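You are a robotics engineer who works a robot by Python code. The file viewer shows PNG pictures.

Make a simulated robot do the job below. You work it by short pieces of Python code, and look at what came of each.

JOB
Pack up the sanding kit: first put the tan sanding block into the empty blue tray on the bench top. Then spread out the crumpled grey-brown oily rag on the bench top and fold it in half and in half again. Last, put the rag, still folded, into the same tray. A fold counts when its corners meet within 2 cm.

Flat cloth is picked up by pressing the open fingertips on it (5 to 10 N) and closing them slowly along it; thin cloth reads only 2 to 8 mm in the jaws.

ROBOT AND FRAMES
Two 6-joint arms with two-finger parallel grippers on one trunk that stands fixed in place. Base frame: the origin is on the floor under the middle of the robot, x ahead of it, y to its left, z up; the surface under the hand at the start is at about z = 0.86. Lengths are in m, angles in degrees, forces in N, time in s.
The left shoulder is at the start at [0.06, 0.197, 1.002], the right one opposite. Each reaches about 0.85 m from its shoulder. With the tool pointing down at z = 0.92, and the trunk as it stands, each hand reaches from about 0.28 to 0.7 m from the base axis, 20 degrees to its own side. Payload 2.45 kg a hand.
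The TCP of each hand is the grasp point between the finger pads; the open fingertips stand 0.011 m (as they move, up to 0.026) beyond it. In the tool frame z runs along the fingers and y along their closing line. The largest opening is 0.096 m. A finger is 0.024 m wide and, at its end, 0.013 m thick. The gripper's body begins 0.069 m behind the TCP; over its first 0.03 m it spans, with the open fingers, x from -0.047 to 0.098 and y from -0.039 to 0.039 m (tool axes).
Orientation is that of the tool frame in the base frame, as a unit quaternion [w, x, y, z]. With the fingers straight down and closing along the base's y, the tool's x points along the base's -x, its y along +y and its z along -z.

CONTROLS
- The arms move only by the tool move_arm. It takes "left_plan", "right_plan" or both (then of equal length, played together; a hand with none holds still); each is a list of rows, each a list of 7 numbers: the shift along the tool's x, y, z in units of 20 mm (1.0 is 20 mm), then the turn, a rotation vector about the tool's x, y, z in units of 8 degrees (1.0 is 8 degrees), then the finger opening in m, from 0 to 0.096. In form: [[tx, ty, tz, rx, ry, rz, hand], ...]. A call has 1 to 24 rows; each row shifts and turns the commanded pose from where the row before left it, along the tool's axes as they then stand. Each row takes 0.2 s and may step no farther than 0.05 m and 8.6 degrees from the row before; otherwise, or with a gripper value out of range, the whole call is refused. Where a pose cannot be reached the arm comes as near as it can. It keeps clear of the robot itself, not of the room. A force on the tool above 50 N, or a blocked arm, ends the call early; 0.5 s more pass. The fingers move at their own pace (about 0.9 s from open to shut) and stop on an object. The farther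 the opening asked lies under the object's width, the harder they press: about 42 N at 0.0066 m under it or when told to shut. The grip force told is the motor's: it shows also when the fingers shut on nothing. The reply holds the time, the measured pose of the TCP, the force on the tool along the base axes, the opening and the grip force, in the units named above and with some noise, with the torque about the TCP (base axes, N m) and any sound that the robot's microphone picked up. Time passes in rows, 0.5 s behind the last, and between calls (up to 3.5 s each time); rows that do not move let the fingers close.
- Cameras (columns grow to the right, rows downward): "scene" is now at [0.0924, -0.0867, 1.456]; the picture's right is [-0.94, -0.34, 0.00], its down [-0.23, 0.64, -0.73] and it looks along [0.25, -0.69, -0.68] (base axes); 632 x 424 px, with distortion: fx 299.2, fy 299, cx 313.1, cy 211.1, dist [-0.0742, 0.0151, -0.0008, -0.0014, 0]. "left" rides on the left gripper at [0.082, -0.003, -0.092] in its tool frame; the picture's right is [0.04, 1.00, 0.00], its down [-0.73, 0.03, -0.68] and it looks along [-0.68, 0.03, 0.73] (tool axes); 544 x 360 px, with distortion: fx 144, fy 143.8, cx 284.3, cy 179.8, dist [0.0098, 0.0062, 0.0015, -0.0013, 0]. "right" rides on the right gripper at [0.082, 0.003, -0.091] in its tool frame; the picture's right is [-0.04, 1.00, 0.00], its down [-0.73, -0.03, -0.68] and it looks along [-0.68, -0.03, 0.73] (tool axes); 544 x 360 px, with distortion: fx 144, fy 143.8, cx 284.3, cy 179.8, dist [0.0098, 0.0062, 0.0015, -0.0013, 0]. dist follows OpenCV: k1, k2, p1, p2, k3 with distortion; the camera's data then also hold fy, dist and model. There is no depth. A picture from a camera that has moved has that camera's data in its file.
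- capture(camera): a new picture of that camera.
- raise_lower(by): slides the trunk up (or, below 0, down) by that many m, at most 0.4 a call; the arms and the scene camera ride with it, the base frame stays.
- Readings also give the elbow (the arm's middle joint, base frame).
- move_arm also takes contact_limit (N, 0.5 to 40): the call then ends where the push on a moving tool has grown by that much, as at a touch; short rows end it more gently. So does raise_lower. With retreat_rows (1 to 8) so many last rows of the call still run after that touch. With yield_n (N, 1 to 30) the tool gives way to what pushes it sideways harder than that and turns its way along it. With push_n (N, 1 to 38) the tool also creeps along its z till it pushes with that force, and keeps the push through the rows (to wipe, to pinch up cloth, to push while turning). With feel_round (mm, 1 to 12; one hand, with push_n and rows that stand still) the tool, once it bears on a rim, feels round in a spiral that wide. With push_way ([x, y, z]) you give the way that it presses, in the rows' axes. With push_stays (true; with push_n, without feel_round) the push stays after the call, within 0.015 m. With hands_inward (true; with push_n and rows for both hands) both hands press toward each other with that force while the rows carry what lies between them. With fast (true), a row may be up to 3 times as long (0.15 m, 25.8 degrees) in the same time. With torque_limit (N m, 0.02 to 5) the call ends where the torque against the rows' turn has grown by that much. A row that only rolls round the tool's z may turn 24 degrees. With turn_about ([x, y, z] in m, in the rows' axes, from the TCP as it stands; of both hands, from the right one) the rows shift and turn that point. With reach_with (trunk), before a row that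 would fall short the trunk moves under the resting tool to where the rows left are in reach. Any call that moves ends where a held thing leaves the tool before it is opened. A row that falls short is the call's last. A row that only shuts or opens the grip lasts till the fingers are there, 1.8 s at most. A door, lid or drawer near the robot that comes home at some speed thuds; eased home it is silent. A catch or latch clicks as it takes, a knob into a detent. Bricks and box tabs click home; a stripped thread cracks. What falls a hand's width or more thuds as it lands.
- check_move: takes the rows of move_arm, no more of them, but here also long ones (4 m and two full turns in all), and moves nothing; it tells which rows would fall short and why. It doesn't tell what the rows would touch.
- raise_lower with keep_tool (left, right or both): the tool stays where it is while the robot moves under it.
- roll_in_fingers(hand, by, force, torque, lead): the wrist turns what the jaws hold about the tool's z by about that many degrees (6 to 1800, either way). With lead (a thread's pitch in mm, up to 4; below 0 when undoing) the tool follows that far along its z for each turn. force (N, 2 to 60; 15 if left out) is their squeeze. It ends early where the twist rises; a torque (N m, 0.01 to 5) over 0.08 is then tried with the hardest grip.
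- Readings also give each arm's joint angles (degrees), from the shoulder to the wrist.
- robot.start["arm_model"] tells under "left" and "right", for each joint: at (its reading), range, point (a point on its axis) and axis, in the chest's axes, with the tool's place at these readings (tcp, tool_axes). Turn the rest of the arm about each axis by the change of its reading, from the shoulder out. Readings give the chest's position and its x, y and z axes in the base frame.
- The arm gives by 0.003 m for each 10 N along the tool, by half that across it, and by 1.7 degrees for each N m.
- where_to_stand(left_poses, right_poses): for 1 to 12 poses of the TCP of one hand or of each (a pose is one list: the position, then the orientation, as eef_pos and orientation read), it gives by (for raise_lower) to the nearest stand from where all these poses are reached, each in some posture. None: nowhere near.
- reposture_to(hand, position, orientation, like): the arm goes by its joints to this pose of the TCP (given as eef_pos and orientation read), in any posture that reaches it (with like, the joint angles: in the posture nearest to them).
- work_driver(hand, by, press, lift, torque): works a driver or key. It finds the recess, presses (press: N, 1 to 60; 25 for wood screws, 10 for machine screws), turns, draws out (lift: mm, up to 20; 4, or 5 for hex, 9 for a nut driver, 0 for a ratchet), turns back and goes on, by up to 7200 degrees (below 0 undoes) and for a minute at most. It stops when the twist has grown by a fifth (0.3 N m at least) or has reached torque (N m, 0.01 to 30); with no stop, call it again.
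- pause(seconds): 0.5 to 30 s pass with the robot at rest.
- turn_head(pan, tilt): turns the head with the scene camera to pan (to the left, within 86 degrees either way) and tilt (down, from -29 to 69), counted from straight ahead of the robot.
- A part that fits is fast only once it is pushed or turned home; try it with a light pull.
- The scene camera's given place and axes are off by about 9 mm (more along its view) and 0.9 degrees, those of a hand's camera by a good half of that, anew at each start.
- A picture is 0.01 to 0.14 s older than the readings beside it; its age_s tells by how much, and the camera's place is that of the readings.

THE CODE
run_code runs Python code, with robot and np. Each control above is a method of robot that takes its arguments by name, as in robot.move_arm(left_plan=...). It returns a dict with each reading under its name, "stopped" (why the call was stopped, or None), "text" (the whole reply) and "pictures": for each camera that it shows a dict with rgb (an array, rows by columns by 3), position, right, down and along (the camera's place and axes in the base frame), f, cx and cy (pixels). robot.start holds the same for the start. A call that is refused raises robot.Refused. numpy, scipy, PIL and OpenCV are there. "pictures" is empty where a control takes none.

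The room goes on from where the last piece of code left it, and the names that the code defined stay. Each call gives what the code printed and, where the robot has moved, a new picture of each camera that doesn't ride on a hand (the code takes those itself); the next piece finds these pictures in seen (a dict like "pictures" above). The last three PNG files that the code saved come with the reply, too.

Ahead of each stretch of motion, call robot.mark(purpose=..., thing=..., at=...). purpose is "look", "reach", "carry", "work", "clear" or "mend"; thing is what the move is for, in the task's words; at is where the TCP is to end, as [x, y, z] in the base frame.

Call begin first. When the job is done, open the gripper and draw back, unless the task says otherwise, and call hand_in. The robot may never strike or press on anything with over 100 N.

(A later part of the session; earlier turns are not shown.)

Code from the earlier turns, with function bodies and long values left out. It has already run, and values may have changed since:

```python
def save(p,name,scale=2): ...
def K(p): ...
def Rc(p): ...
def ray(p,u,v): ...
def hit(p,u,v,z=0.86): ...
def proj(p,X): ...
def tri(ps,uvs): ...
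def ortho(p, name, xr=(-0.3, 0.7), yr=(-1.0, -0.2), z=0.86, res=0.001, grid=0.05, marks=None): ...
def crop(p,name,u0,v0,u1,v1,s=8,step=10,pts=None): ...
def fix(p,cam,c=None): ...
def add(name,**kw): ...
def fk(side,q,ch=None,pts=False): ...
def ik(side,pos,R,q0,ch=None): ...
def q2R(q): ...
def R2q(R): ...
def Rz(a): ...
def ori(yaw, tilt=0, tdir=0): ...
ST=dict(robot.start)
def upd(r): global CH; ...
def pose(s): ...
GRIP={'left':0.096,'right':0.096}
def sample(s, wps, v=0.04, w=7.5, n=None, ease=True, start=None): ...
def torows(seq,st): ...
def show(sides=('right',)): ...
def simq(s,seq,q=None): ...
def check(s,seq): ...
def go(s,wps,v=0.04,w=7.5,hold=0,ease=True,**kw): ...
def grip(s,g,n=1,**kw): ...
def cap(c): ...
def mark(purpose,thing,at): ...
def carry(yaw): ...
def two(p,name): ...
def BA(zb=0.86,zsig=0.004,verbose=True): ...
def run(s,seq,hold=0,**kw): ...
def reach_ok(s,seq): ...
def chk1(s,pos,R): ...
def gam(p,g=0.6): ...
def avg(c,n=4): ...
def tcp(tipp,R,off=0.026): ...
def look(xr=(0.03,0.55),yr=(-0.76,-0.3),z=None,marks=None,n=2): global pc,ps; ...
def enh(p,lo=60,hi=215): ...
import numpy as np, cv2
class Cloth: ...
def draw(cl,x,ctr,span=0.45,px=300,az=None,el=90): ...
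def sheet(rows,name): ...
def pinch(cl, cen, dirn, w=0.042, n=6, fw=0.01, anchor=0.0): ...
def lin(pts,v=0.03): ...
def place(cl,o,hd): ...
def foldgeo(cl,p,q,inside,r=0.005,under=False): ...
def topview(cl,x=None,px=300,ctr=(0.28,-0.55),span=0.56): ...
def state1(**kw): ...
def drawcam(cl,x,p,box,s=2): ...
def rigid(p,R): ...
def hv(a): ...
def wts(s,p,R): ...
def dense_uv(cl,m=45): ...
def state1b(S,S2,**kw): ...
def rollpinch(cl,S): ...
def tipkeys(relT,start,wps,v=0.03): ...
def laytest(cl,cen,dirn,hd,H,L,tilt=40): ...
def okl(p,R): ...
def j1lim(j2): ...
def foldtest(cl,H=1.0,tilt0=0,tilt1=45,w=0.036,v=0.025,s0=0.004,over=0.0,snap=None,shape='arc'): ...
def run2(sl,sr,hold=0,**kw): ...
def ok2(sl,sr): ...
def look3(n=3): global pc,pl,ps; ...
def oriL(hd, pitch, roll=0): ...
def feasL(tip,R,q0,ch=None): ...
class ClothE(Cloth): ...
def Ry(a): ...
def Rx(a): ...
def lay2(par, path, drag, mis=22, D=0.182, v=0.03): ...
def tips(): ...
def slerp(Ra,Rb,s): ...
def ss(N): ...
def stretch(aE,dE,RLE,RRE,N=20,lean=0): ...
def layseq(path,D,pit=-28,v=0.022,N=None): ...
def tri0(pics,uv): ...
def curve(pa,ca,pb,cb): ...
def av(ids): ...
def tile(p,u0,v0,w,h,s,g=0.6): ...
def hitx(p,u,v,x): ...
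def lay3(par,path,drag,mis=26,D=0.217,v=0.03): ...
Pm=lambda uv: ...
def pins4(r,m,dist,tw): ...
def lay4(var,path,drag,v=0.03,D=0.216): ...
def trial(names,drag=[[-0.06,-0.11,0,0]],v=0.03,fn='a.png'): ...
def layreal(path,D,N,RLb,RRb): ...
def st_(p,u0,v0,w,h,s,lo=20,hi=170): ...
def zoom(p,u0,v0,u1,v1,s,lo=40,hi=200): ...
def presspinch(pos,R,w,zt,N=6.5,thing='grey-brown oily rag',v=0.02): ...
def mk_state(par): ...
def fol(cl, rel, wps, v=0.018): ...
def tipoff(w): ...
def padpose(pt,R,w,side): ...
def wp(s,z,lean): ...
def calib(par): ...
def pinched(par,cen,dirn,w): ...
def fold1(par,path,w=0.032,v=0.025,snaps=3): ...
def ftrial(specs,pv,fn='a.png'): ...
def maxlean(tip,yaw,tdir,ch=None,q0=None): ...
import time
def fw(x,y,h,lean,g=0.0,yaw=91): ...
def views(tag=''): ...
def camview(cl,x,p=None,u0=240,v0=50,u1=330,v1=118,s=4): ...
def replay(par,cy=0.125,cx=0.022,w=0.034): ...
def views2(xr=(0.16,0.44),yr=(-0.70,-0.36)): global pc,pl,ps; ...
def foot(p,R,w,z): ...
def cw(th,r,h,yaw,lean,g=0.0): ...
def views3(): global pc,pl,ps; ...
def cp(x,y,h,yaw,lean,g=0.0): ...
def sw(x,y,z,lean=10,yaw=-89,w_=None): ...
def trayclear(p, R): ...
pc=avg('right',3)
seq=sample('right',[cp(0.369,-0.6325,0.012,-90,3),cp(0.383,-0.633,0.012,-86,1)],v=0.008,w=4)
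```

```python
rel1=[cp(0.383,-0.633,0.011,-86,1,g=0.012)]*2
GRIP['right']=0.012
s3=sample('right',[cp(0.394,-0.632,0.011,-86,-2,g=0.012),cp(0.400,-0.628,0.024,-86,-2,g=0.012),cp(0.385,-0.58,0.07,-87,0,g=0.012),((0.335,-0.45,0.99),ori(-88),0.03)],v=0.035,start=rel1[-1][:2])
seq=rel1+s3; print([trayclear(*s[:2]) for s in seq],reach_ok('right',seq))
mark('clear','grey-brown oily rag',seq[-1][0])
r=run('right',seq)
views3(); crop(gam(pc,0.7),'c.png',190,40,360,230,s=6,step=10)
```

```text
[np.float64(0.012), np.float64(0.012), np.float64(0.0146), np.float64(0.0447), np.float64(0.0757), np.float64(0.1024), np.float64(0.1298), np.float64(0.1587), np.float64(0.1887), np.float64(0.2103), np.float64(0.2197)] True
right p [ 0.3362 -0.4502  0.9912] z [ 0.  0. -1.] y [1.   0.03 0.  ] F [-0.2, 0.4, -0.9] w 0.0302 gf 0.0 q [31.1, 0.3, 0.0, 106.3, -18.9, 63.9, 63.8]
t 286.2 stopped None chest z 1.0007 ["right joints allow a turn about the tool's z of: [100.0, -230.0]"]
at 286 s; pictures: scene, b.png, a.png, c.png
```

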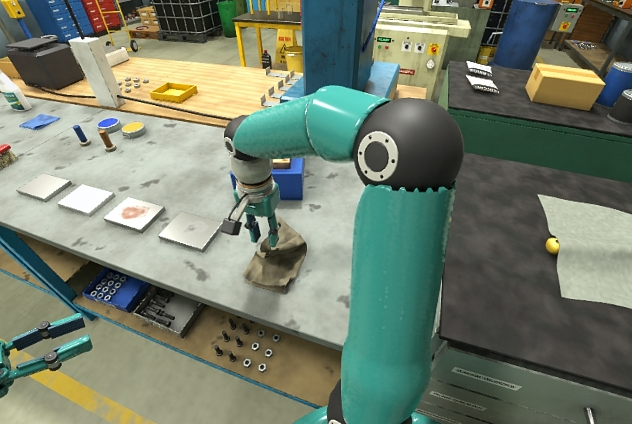

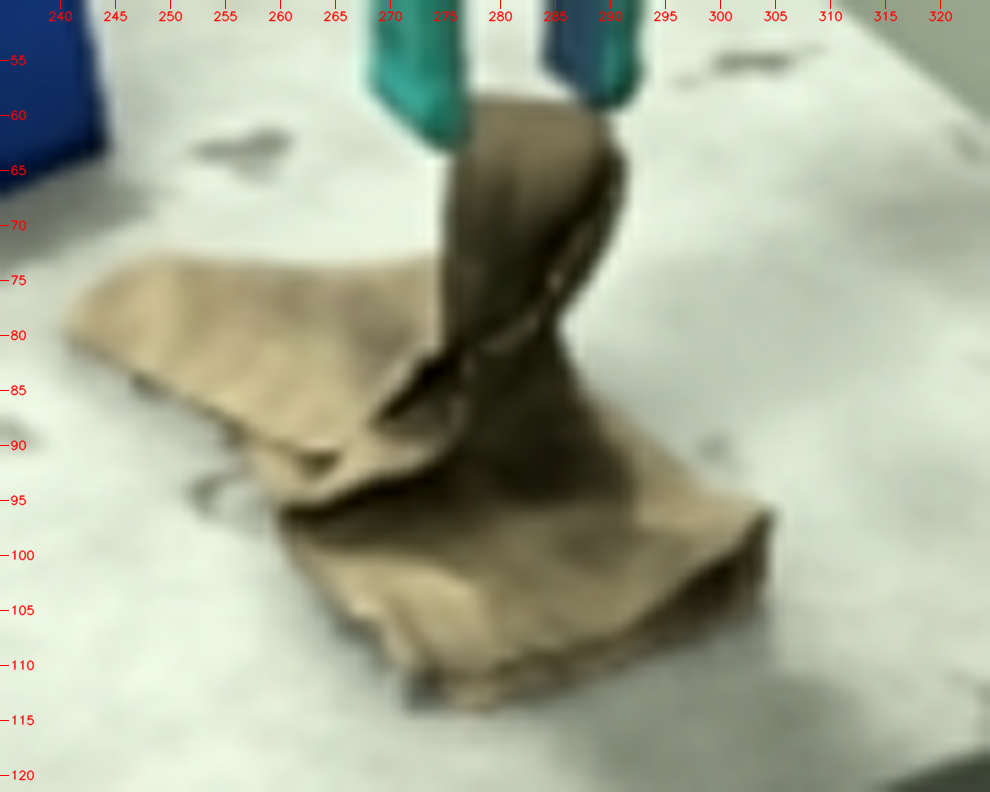

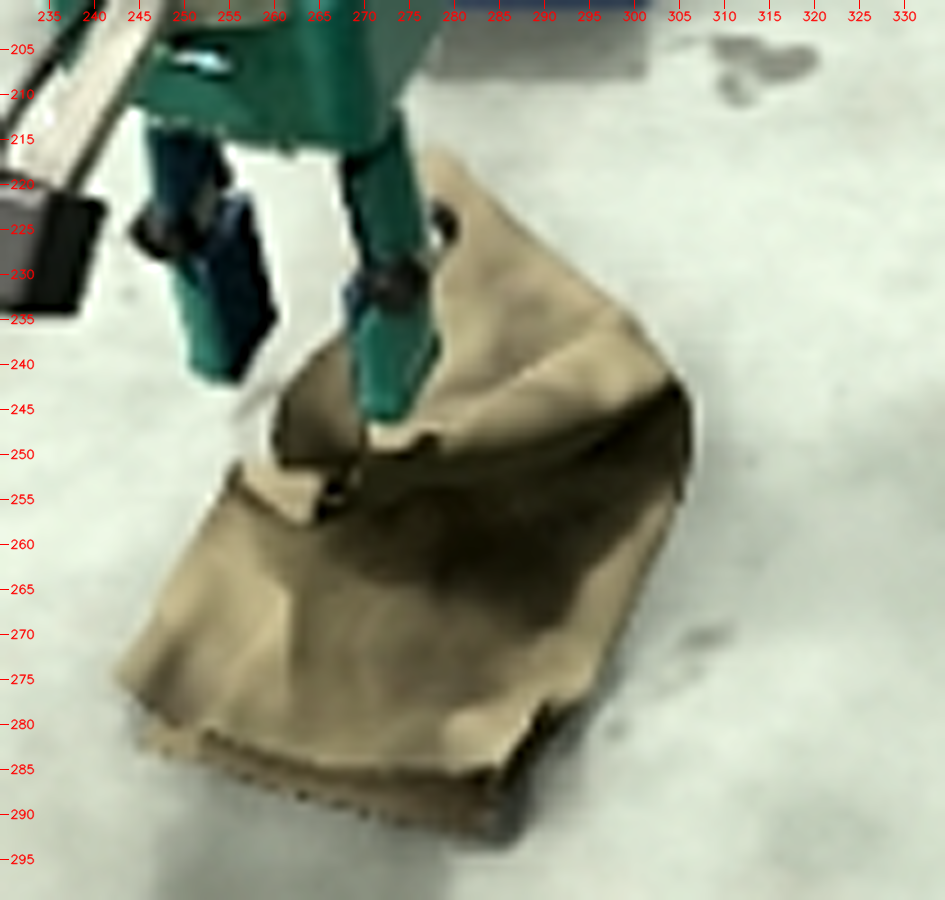

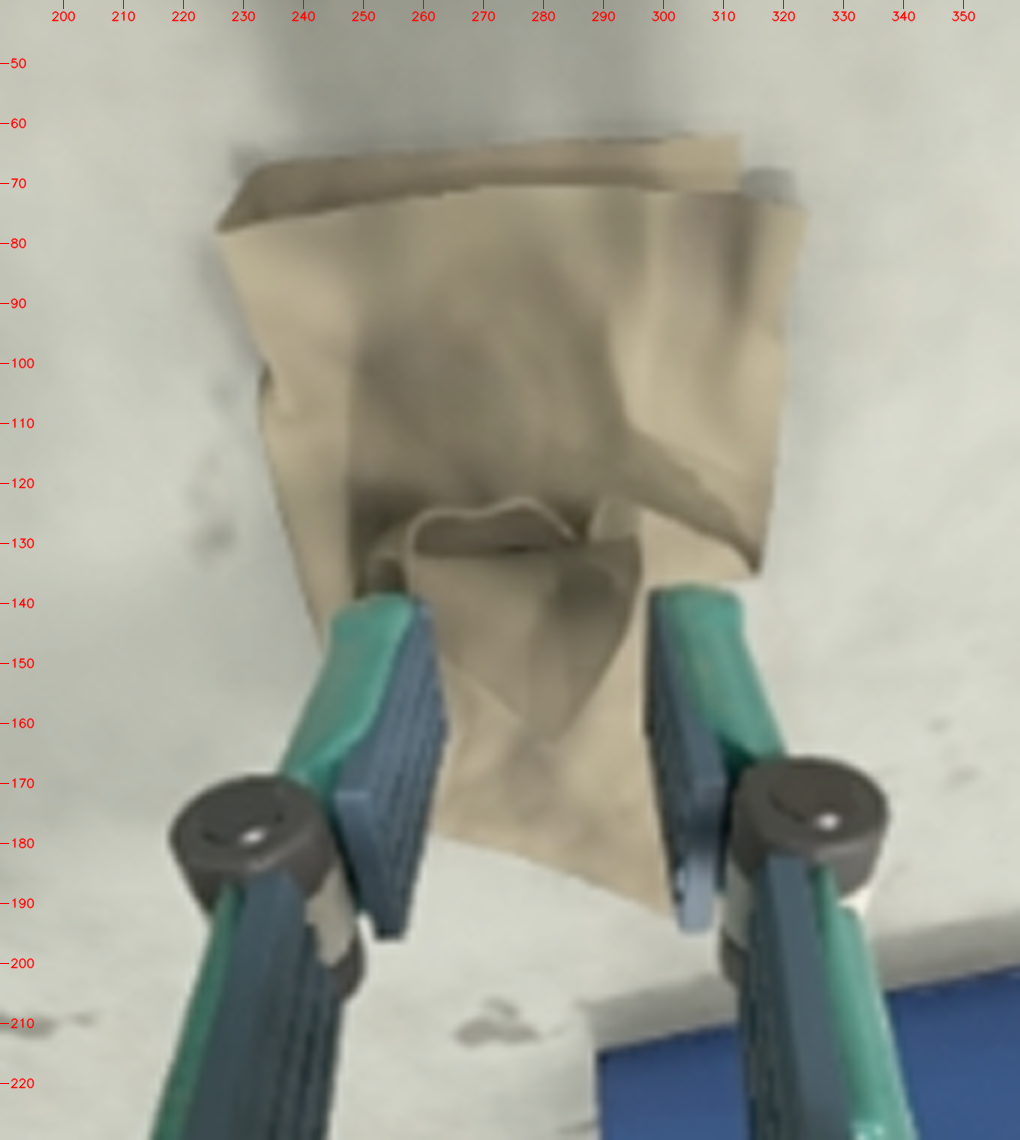

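```python
print(ST['text'][-600:])
pc=avg('right',10); ps=avg('scene',10); pl=avg('left',12)
crop(gam(pc,0.55),'c.png',235,105,325,200,s=11,step=5)
crop(gam(ps,0.5),'a.png',245,210,315,275,s=14,step=5)
crop(gam(pl,0.5),'b.png',235,50,310,105,s=14,step=5)
```

```text
[0.3478, 0.1655, 1.1757]
right_eef_pos: [0.3362, -0.4502, 0.9912]
right_orientation: [0.0, 0.695, 0.719, 0.001]
right_contact_force: [-0.2, 0.4, -0.9]
right_ft_torque: [0.03, -0.01, 0.04]
right_gripper_width: 0.0302
right_grip_force: 0.0
right_joint angles: [31.1, 0.3, 0.0, 106.3, -18.9, 63.9, 63.8]
right_elbow: [0.0929, -0.3289, 1.3124]
right joints allow a turn about the tool's z of: [100.0, -230.0]
trunk travel left (down, up): [-0.477, 0.113]
chest position: [0.0011, -0.0004, 1.0007]
chest axes: [[1.0, 0.0, -0.0006], [0.0, 1.0, 0.0001], [0.0006, -0.0001, 1.0]]
head pan, tilt: [-69.9, 42.9]
at 286 s; pictures: c.png, a.png, b.png
```

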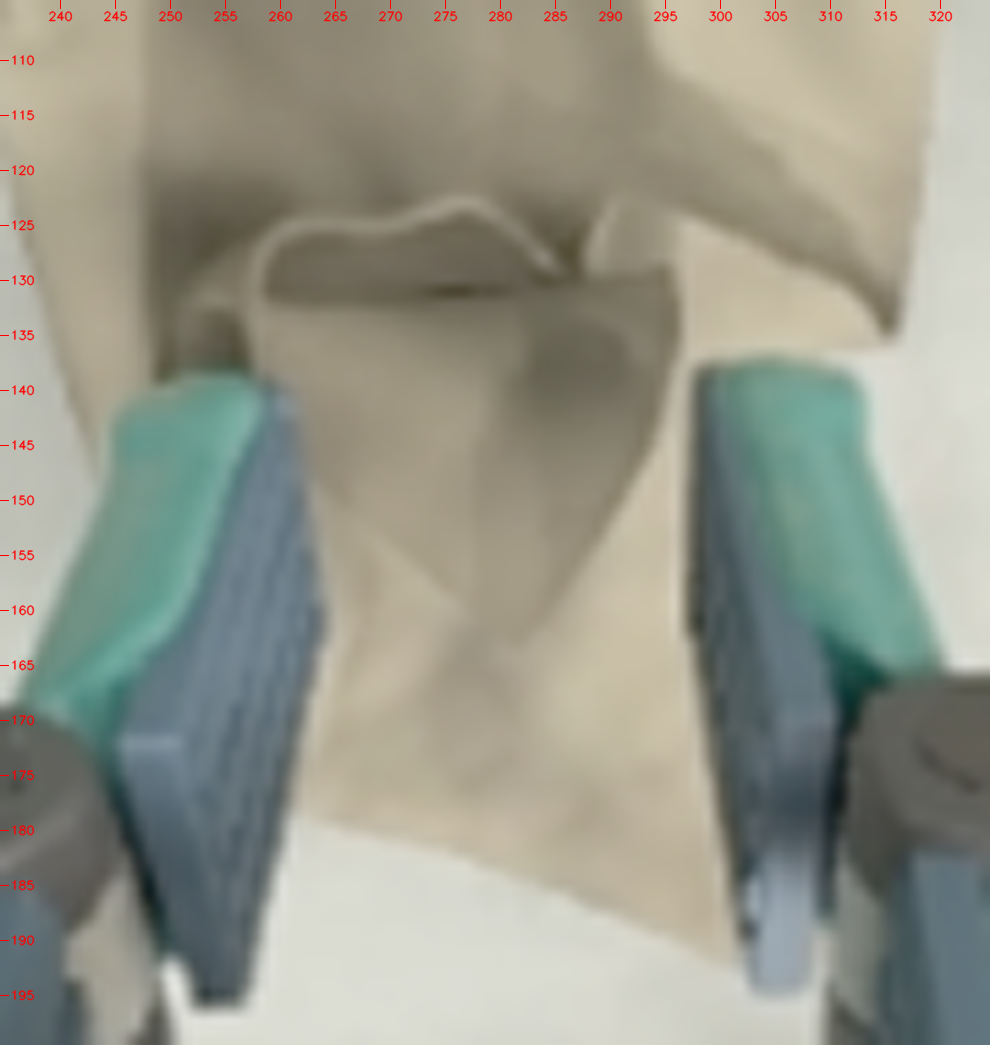

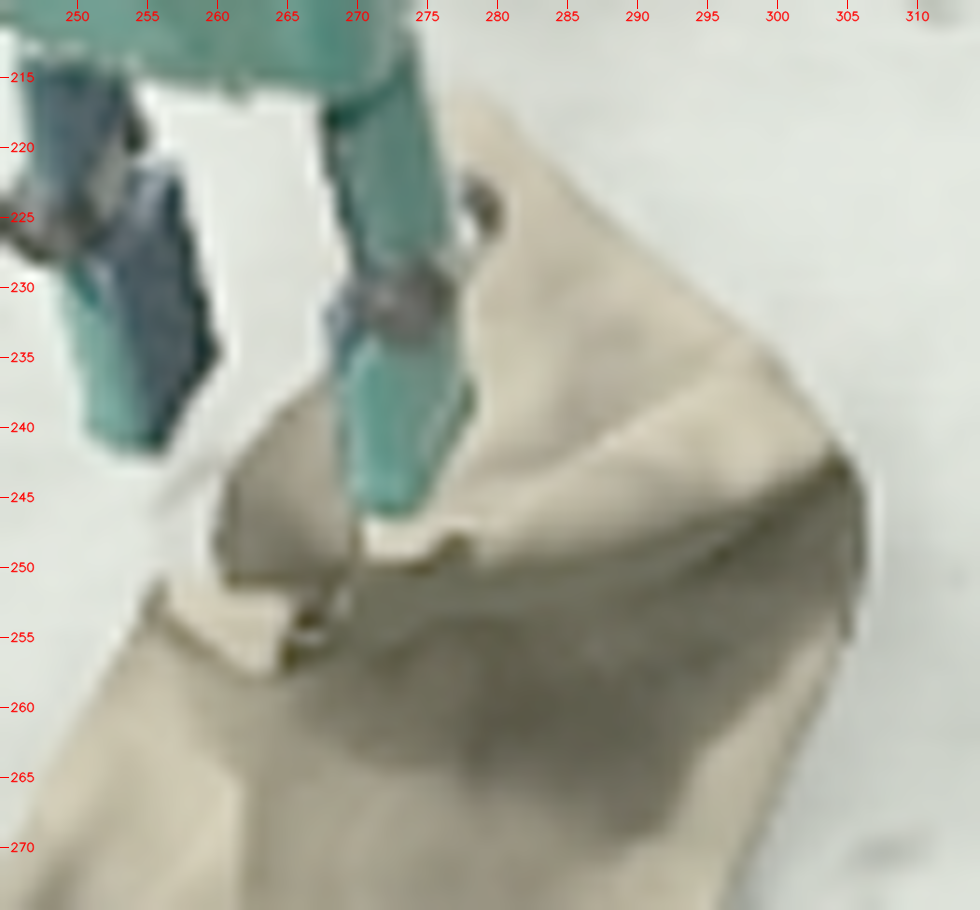

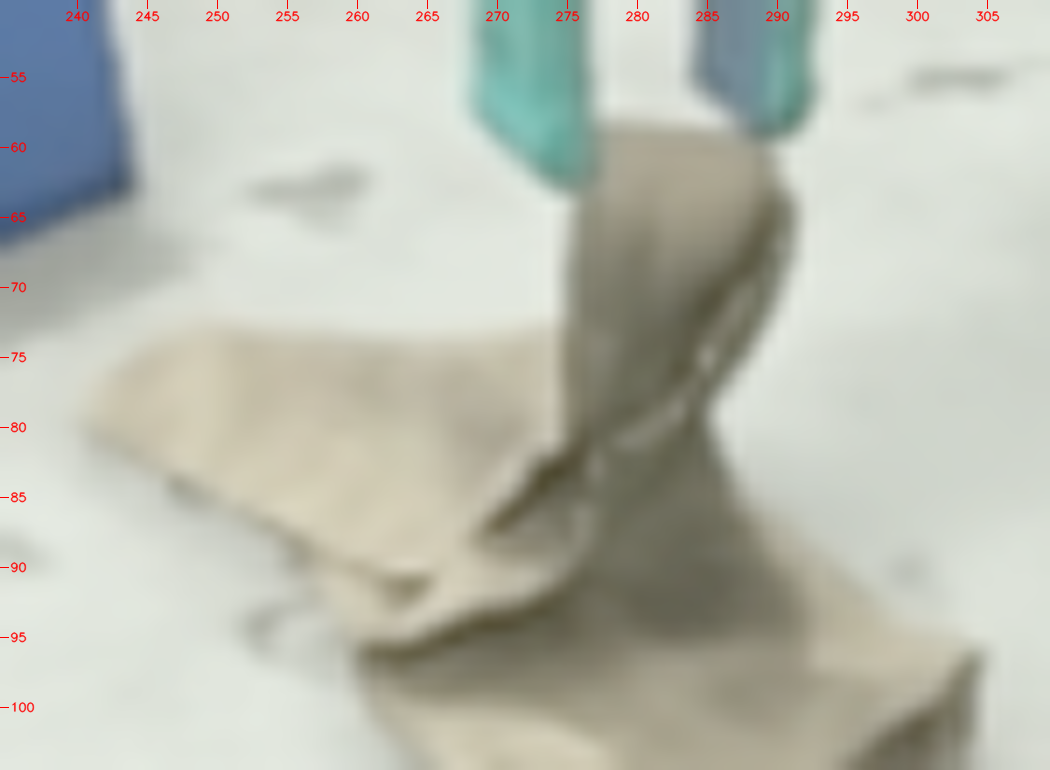

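```python
def T3(a,b,c):
    pics=[];uv=[]
    for P_,u in ((pc,a),(ps,b),(pl,c)):
        if u is not None: pics.append(P_); uv.append(u)
    X,e=tri0(pics,uv); return X.round(3).tolist(),round(e,4)
print('corner?',T3((296,129),(260.5,251.5),None))
X=np.array(T3((296,129),(260.5,251.5),None)[0]); print(proj(pl,X))
for nm,a,b in [('edge end',(259,132),(270.5,249)),('bump',(277,123),(268,251)),('rimL',(259,126),(271,249.5)),('front kink',(316,135.5),(255.5,251.5)),('ridge',(291,122.5),(264.5,257.5)),('B',(302,193),(277.5,215.5))]:
    X,e=T3(a,b,None); print(nm,X,e,proj(pl,X).round(1))
# epipolar curves of left-picture points in the other two
for uv in [(277,58),(289,59.5),(291.5,65),(285,78),(276,82),(276,90),(260,96),(240.5,79),(249,72.5)]:
    print(uv,[ (hit(pl,*uv,z).round(3).tolist(),proj(pc,hit(pl,*uv,z))[0].round().tolist(),proj(ps,hit(pl,*uv,z))[0].round().tolist()) for z in (0.87,0.9,0.93,0.96)])
```

```text
corner? ([0.354, -0.452, 0.915], np.float64(0.0007))
[[274.34019162  83.51902151]]
edge end [0.317, -0.438, 0.956] 0.0005 [[289.9  65.4]]
bump [0.331, -0.441, 0.935] 0.0034 [[284.   75.5]]
rimL [0.317, -0.435, 0.954] 0.0018 [[290.4  66.9]]
front kink [0.392, -0.487, 0.858] 0.0013 [[258.6 100.2]]
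ridge [0.349, -0.455, 0.891] 0.0002 [[275.6  91.6]]
B [0.374, -0.587, 0.895] 0.0016 [[250.   69.9]]
(277, 58) [([0.228, -0.687, 0.87], [239.0, 214.0], [341.0, 210.0]), ([0.264, -0.616, 0.9], [246.0, 206.0], [321.0, 217.0]), ([0.299, -0.546, 0.93], [257.0, 193.0], [298.0, 224.0]), ([0.334, -0.475, 0.96], [280.0, 168.0], [271.0, 233.0])]
(289, 59.5) [([0.19, -0.66, 0.87], [220.0, 208.0], [351.0, 220.0]), ([0.23, -0.592, 0.9], [226.0, 199.0], [331.0, 226.0]), ([0.27, -0.524, 0.93], [235.0, 183.0], [306.0, 234.0]), ([0.31, -0.457, 0.96], [253.0, 153.0], [277.0, 242.0])]
(291.5, 65) [([0.203, -0.618, 0.87], [220.0, 196.0], [343.0, 230.0]), ([0.241, -0.556, 0.9], [226.0, 185.0], [322.0, 236.0]), ([0.279, -0.493, 0.93], [236.0, 165.0], [297.0, 242.0]), ([0.318, -0.43, 0.96], [258.0, 124.0], [269.0, 250.0])]
(285, 78) [([0.268, -0.548, 0.87], [244.0, 170.0], [311.0, 243.0]), ([0.299, -0.493, 0.9], [255.0, 153.0], [290.0, 248.0]), ([0.329, -0.438, 0.93], [274.0, 121.0], [267.0, 255.0]), ([0.36, -0.384, 0.96], [319.0, 46.0], [240.0, 262.0])]
(276, 82) [([0.307, -0.537, 0.87], [266.0, 165.0], [295.0, 242.0]), ([0.333, -0.484, 0.9], [279.0, 147.0], [275.0, 248.0]), ([0.36, -0.43, 0.93], [305.0, 113.0], [253.0, 254.0]), ([0.386, -0.377, 0.96], [368.0, 28.0], [227.0, 261.0])]
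(276, 90) [([0.328, -0.496, 0.87], [276.0, 144.0], [281.0, 252.0]), ([0.352, -0.447, 0.9], [294.0, 119.0], [261.0, 257.0]), ([0.375, -0.398, 0.93], [328.0, 71.0], [239.0, 263.0]), ([0.399, -0.35, 0.96], [434.0, -82.0], [214.0, 269.0])]
(260, 96) [([0.386, -0.487, 0.87], [314.0, 138.0], [257.0, 249.0]), ([0.403, -0.439, 0.9], [339.0, 112.0], [240.0, 254.0]), ([0.421, -0.391, 0.93], [388.0, 58.0], [219.0, 260.0]), ([0.438, -0.343, 0.96], [585.0, -157.0], [196.0, 267.0])]
(240.5, 79) [([0.407, -0.598, 0.87], [317.0, 188.0], [269.0, 217.0]), ([0.422, -0.538, 0.9], [335.0, 176.0], [252.0, 223.0]), ([0.437, -0.477, 0.93], [366.0, 153.0], [233.0, 230.0]), ([0.451, -0.416, 0.96], [435.0, 105.0], [210.0, 239.0])]
(249, 72.5) [([0.367, -0.626, 0.87], [296.0, 198.0], [287.0, 214.0]), ([0.386, -0.563, 0.9], [311.0, 187.0], [269.0, 220.0]), ([0.405, -0.499, 0.93], [335.0, 168.0], [249.0, 227.0]), ([0.425, -0.435, 0.96], [386.0, 130.0], [225.0, 236.0])]
at 286 s; pictures: none, as the robot has not moved
```

```python
mark('mend','grey-brown oily rag',[0.385,-0.625,0.90])
r=go('right',[((0.352,-0.49,0.985),ori(-88),0.03)],v=0.014)
views3(); crop(gam(pc,0.6),'c.png',190,20,360,220,s=6,step=10); crop(gam(pl,0.6),'b.png',230,45,315,120,s=12,step=5)
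```

```text
right p [ 0.3521 -0.4901  0.984 ] z [-0.  0. -1.] y [1.   0.03 0.  ] F [0.0, 0.3, -1.0] w 0.0302 gf 0.0 q [35.2, 6.1, 0.0, 98.1, -17.8, 65.0, 58.8]
t 287.8 stopped None chest z 1.0007 ["right joints allow a turn about the tool's z of: [110.0, -230.0]"]
at 288 s; pictures: scene, a.png, c.png, b.png
```

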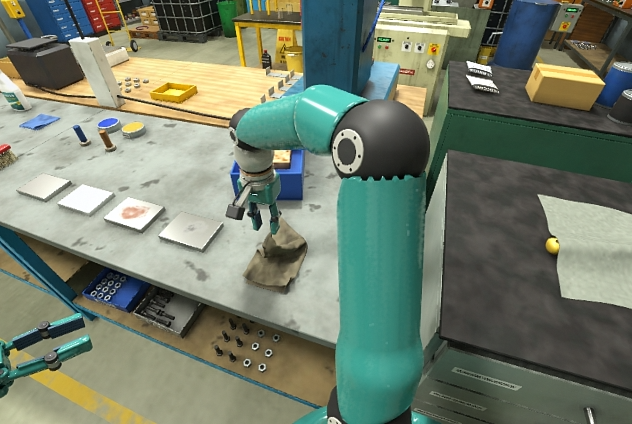

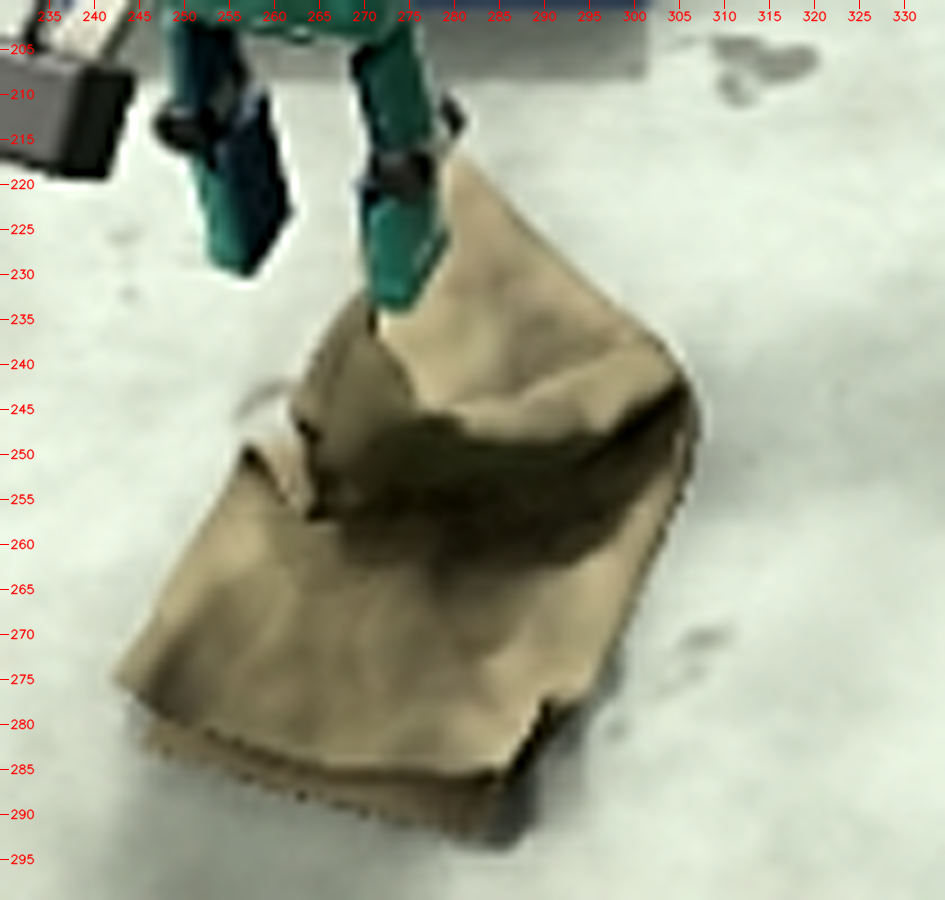

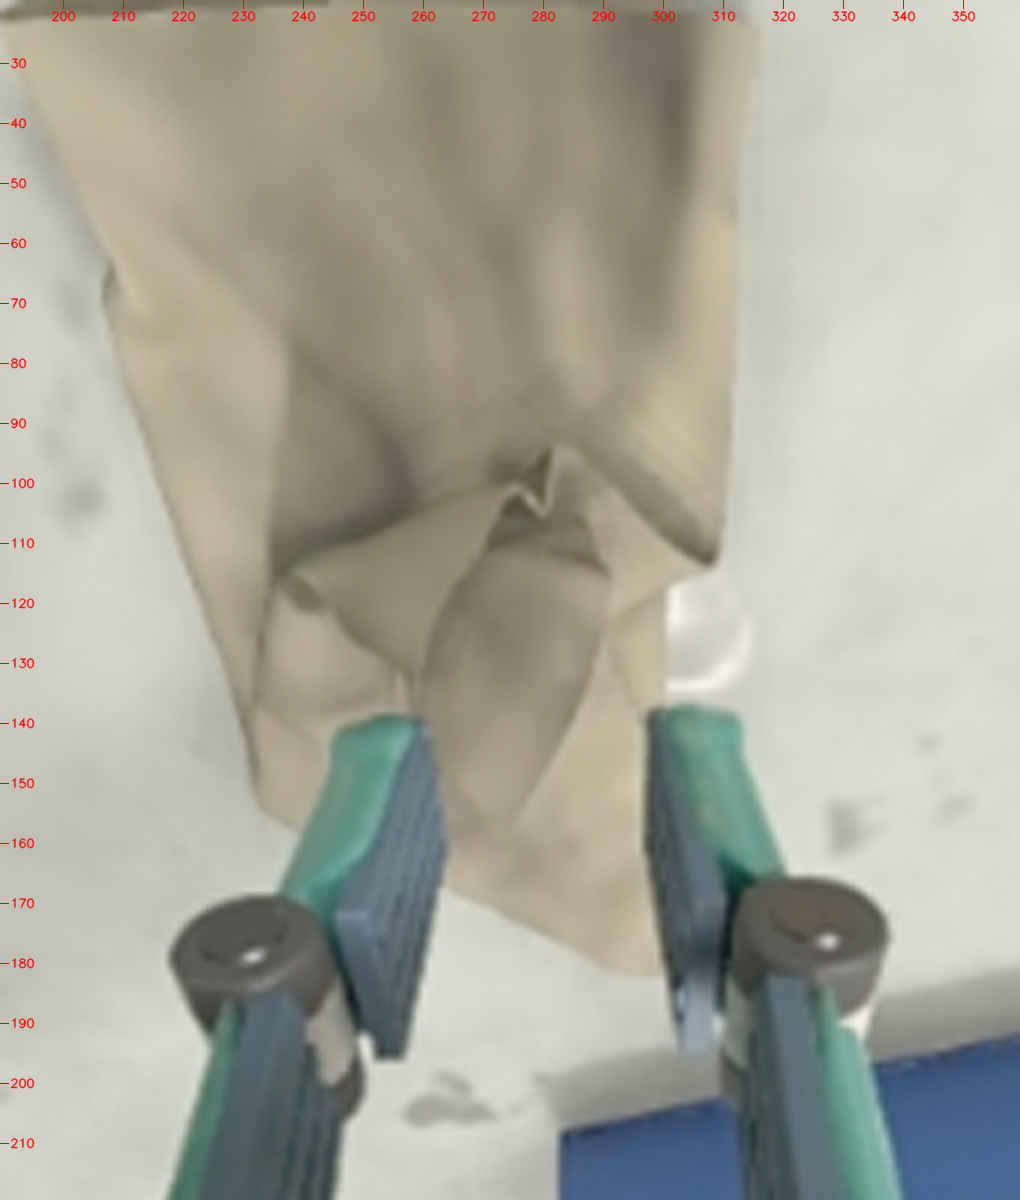

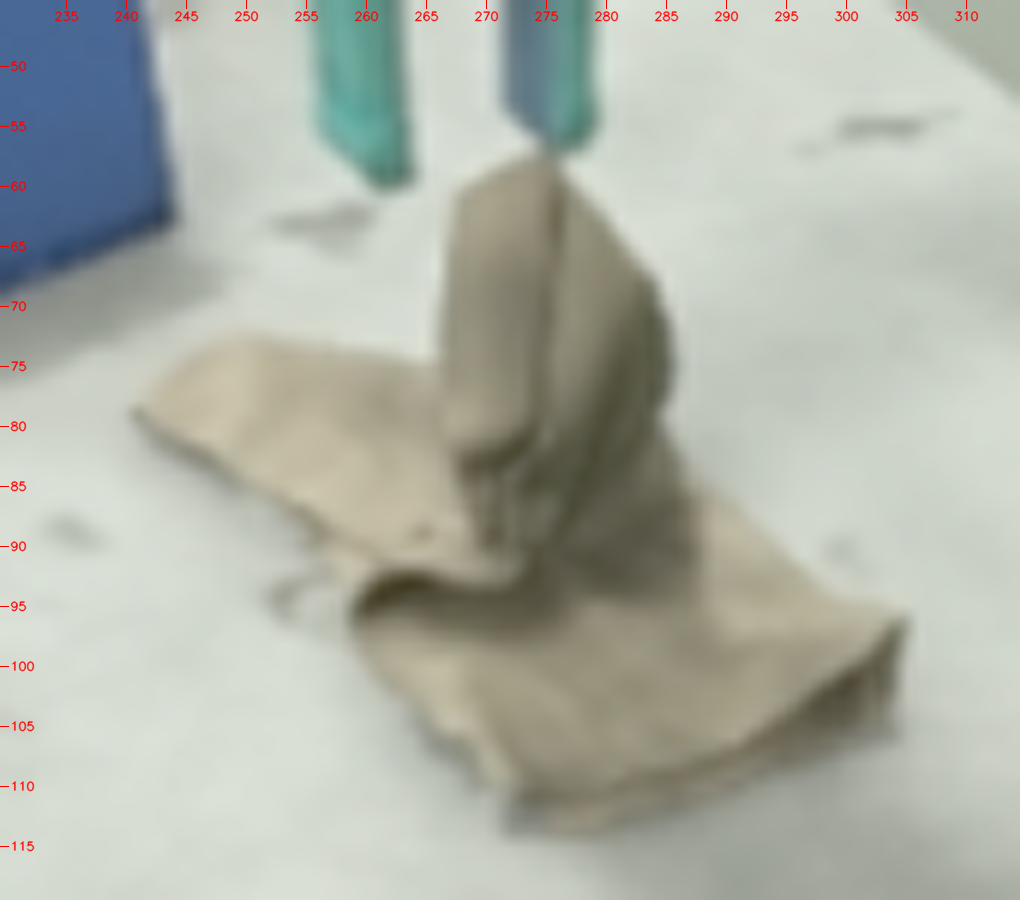

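```python
r=go('right',[cp(0.364,-0.535,0.090,-88,0,g=0.03),cp(0.374,-0.585,0.068,-88,0,g=0.03)],v=0.016)
views3(); crop(gam(pc,0.6),'c.png',170,0,360,220,s=5,step=10); crop(gam(pl,0.6),'b.png',230,45,315,120,s=12,step=5)
```

```text
right p [ 0.3735 -0.5856  0.9564] z [ 0. -0. -1.] y [1.   0.03 0.  ] F [-0.6, -0.1, -0.6] w 0.0302 gf 0.0 q [44.1, 19.9, 0.0, 77.8, -15.3, 68.4, 47.8]
t 289.7 stopped None chest z 1.0007 ["right joints allow a turn about the tool's z of: [120.0, -220.0]"]
at 290 s; pictures: scene, a.png, c.png, b.png
```

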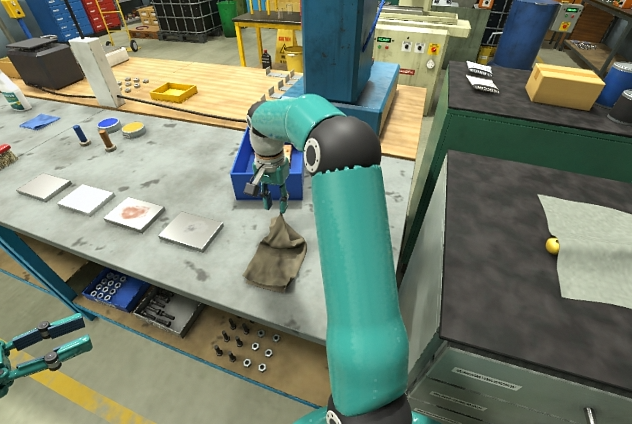

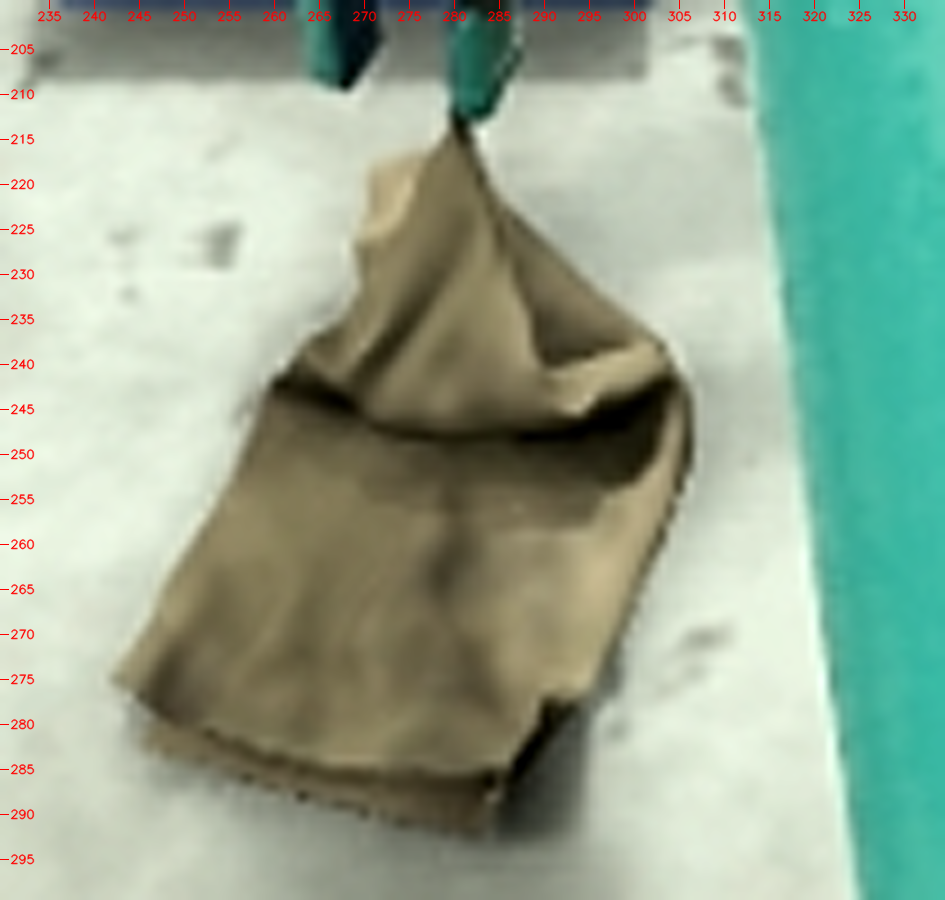

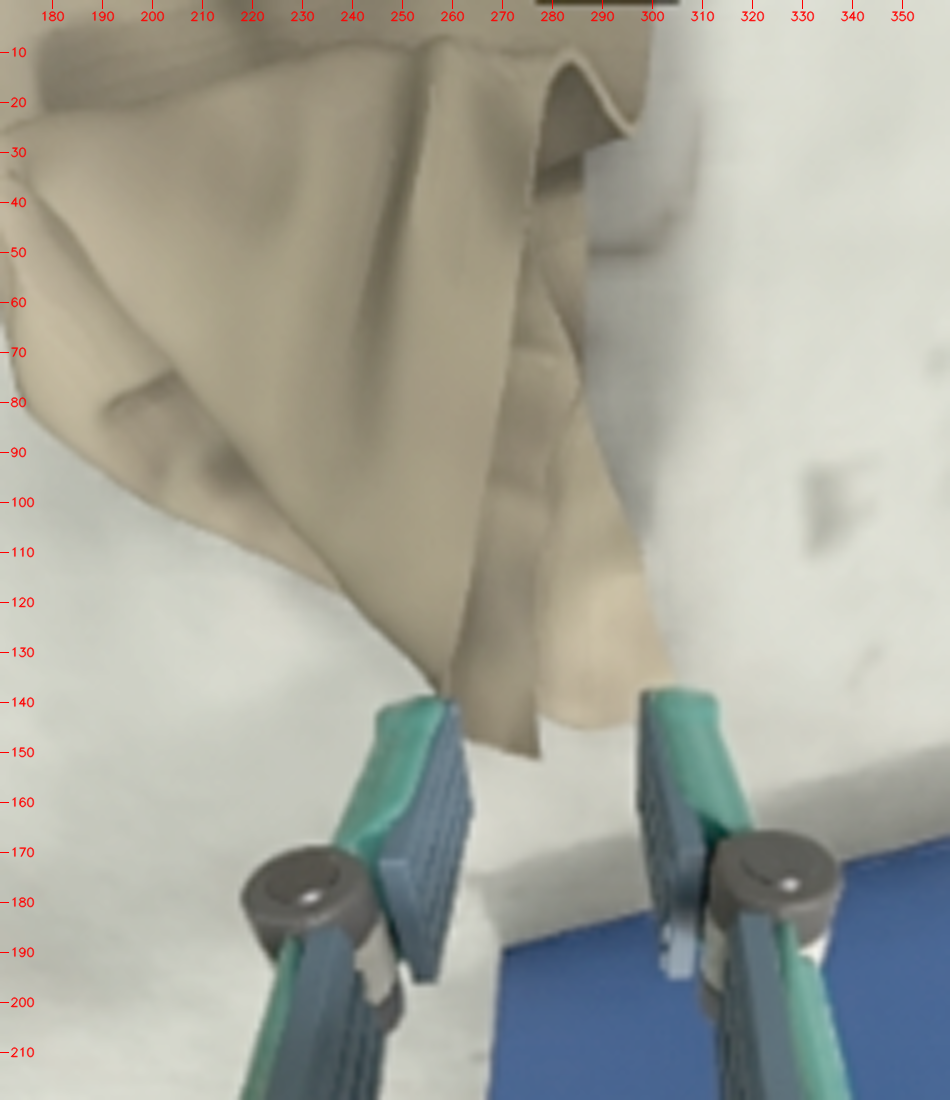

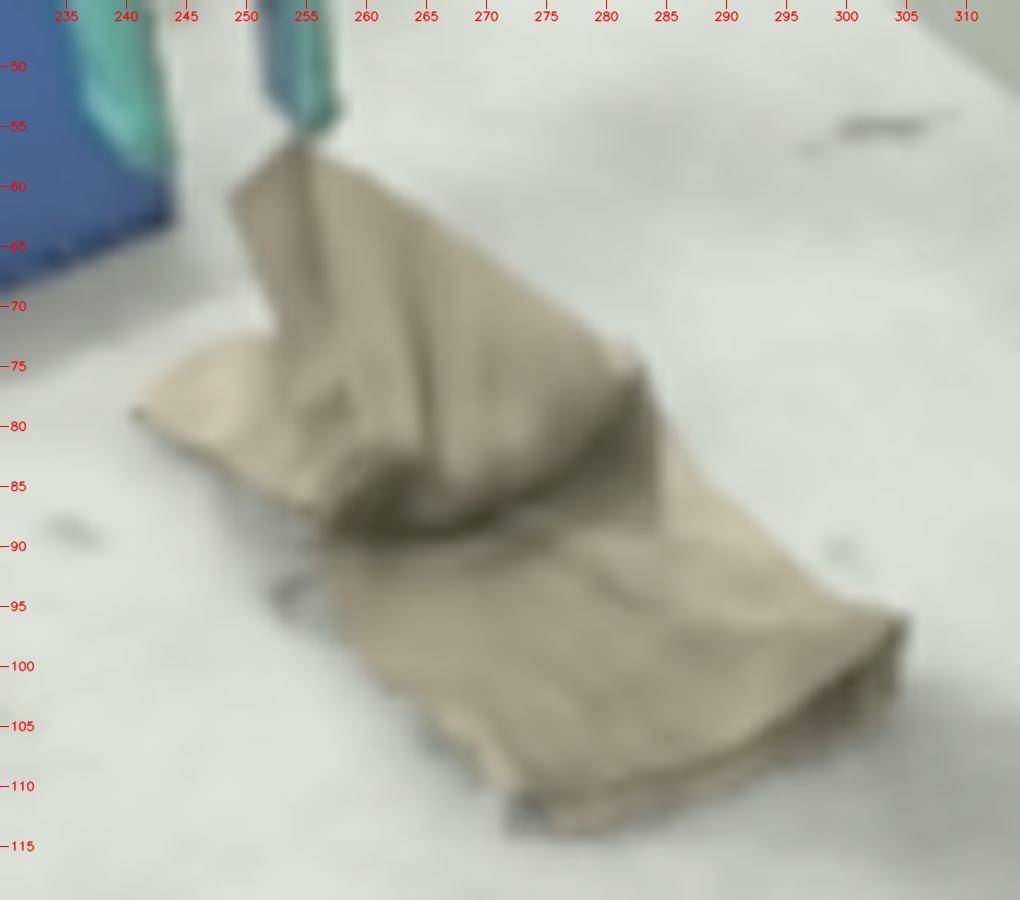

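```python
ortho(pc,'c.png',xr=(0.24,0.44),yr=(-0.68,-0.48),z=0.866,res=0.00022,grid=0.02)
ortho(ps,'a.png',xr=(0.24,0.44),yr=(-0.68,-0.48),z=0.866,res=0.00022,grid=0.02)
print('B',T3((304.5,137),(270.5,218.3),(240.5,79)))
print('A',T3((277.5,151),None,(248.5,61)),'snag',T3((259,139),(280.5,212),(254.5,56)))
print('Ffar',T3((172,34),(293,245),(281,74.5)),T3((175,80),(303,238),None))
```

```text
B ([0.406, -0.604, 0.865], np.float64(0.0036))
A ([0.372, -0.597, 0.914], np.float64(0.0)) snag ([0.358, -0.574, 0.93], np.float64(0.0028))
Ffar ([0.301, -0.513, 0.897], np.float64(0.0047)) ([0.286, -0.541, 0.89], np.float64(0.0002))
at 290 s; pictures: c.png, a.png
```

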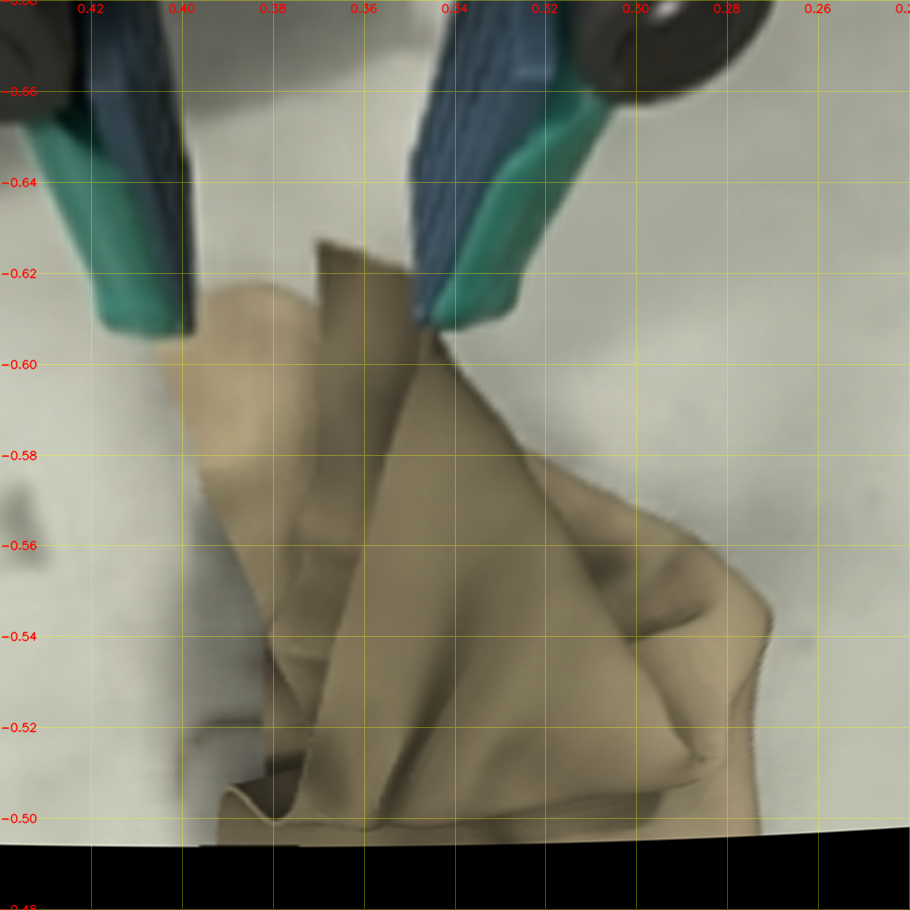

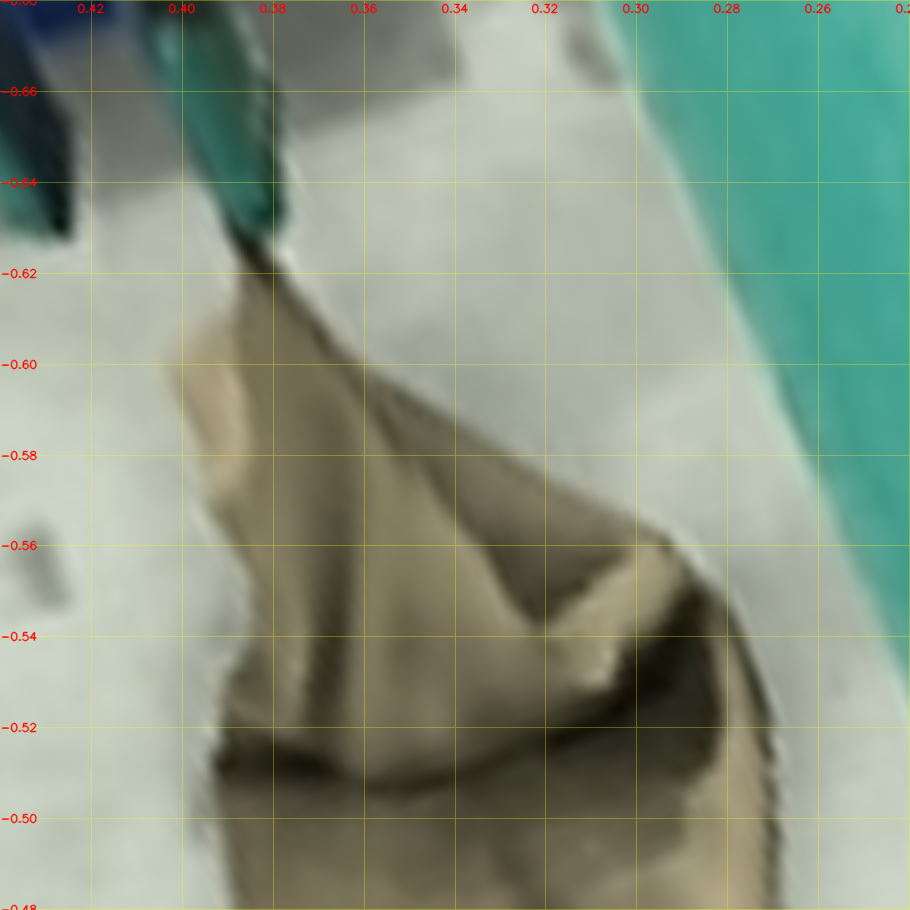

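```python
def camview2(cl,x,p,u0,v0,u1,v1,s):
    X=x+[0,0,0.861]; uv=(proj(p,X)-[u0,v0])*s; im=np.full(((v1-v0)*s,(u1-u0)*s,3),215,np.uint8)
    T=cl.T; o=np.array(p['position']); c=X[T].mean(1); d=np.linalg.norm(c-o,axis=1)
    nn=np.cross(X[T[:,1]]-X[T[:,0]],X[T[:,2]]-X[T[:,0]]); nn/=np.linalg.norm(nn,axis=1)[:,None]
    cu=cl.uv[T].mean(1)
    for i in np.argsort(-d):
        f=np.dot(nn[i],o-c[i])>0; m=nn[i] if f else -nn[i]; sh=0.6+0.4*m[2]
        base=(200,170,100) if f else (100,140,210)
        if cu[i,0]>0.12: base=(200,120,100) if f else (120,190,140)
        if np.abs(uv[T[i]]).max()>5000: continue
        cv2.fillConvexPoly(im,np.round(uv[T[i]]).astype(np.int32),tuple(float(v) for v in np.array(base)*sh))
        if cu[i,1]<0.012: cv2.polylines(im,[np.round(uv[T[i]]).astype(np.int32)],True,(255,0,0),1)
    return im
def folded(par):
    cl=Cloth(S=0.232,S2=0.25,**par); place(cl,(0.158,-0.65),0)
    foldgeo(cl,(0.272,-0.7),(0.272,-0.3),(0.36,-0.5),r=0.004); cl.settle(0.15); return cl
snagpath=[(0.388,-0.620,0.011),(0.394,-0.616,0.024),(0.379,-0.568,0.07),(0.321,-0.438,0.104)]
back1=[(0.337,-0.478,0.098)]; back2=[(0.349,-0.523,0.09),(0.358,-0.574,0.068)]
SN={}
t0=time.time(); rows=[]
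for i,par in enumerate([dict(N=11,c=0.013,k=150,mu=0.6,mus=0.8),dict(N=11,c=0.017,k=150,mu=0.6,mus=0.8,diag=1),dict(N=9,c=0.015,k=150,mu=0.6,mus=0.8)]):
    cl=folded(par); X=cl.pin([(0.0,0.25/(par['N']-1))]); cl.last=None; st=[]
    cur=X[0]
    for pth,v in ((snagpath,0.03),(back1,0.014),(back2,0.016)):
        K=lin([list(cur)]+[list(q) for q in pth],v); cl.follow([k[None,:] for k in K]); cl.settle(0.15,cl.last); cur=K[-1]; st.append(cl.x.copy())
    SN[i]=cl
    rows.append([camview2(cl,x,pl,230,45,315,120,4) for x in st]+[camview2(cl,cl.x,ps,235,200,320,300,3),camview2(cl,cl.x,pc,160,0,320,150,2)])
    print(i,time.time()-t0,cl.corners().round(3).tolist())
sheet(rows,'a.png')
```

```text
0 7.976337432861328 [[0.375, -0.567, 0.051], [0.388, -0.598, 0.004], [0.389, -0.397, 0.001], [0.389, -0.398, 0.004]]
1 14.852160692214966 [[0.362, -0.566, 0.045], [0.389, -0.598, 0.004], [0.387, -0.397, 0.001], [0.377, -0.382, 0.004]]
2 19.54327368736267 [[0.37, -0.553, 0.048], [0.392, -0.583, 0.004], [0.388, -0.395, 0.001], [0.388, -0.395, 0.004]]
at 290 s; pictures: a.png
```

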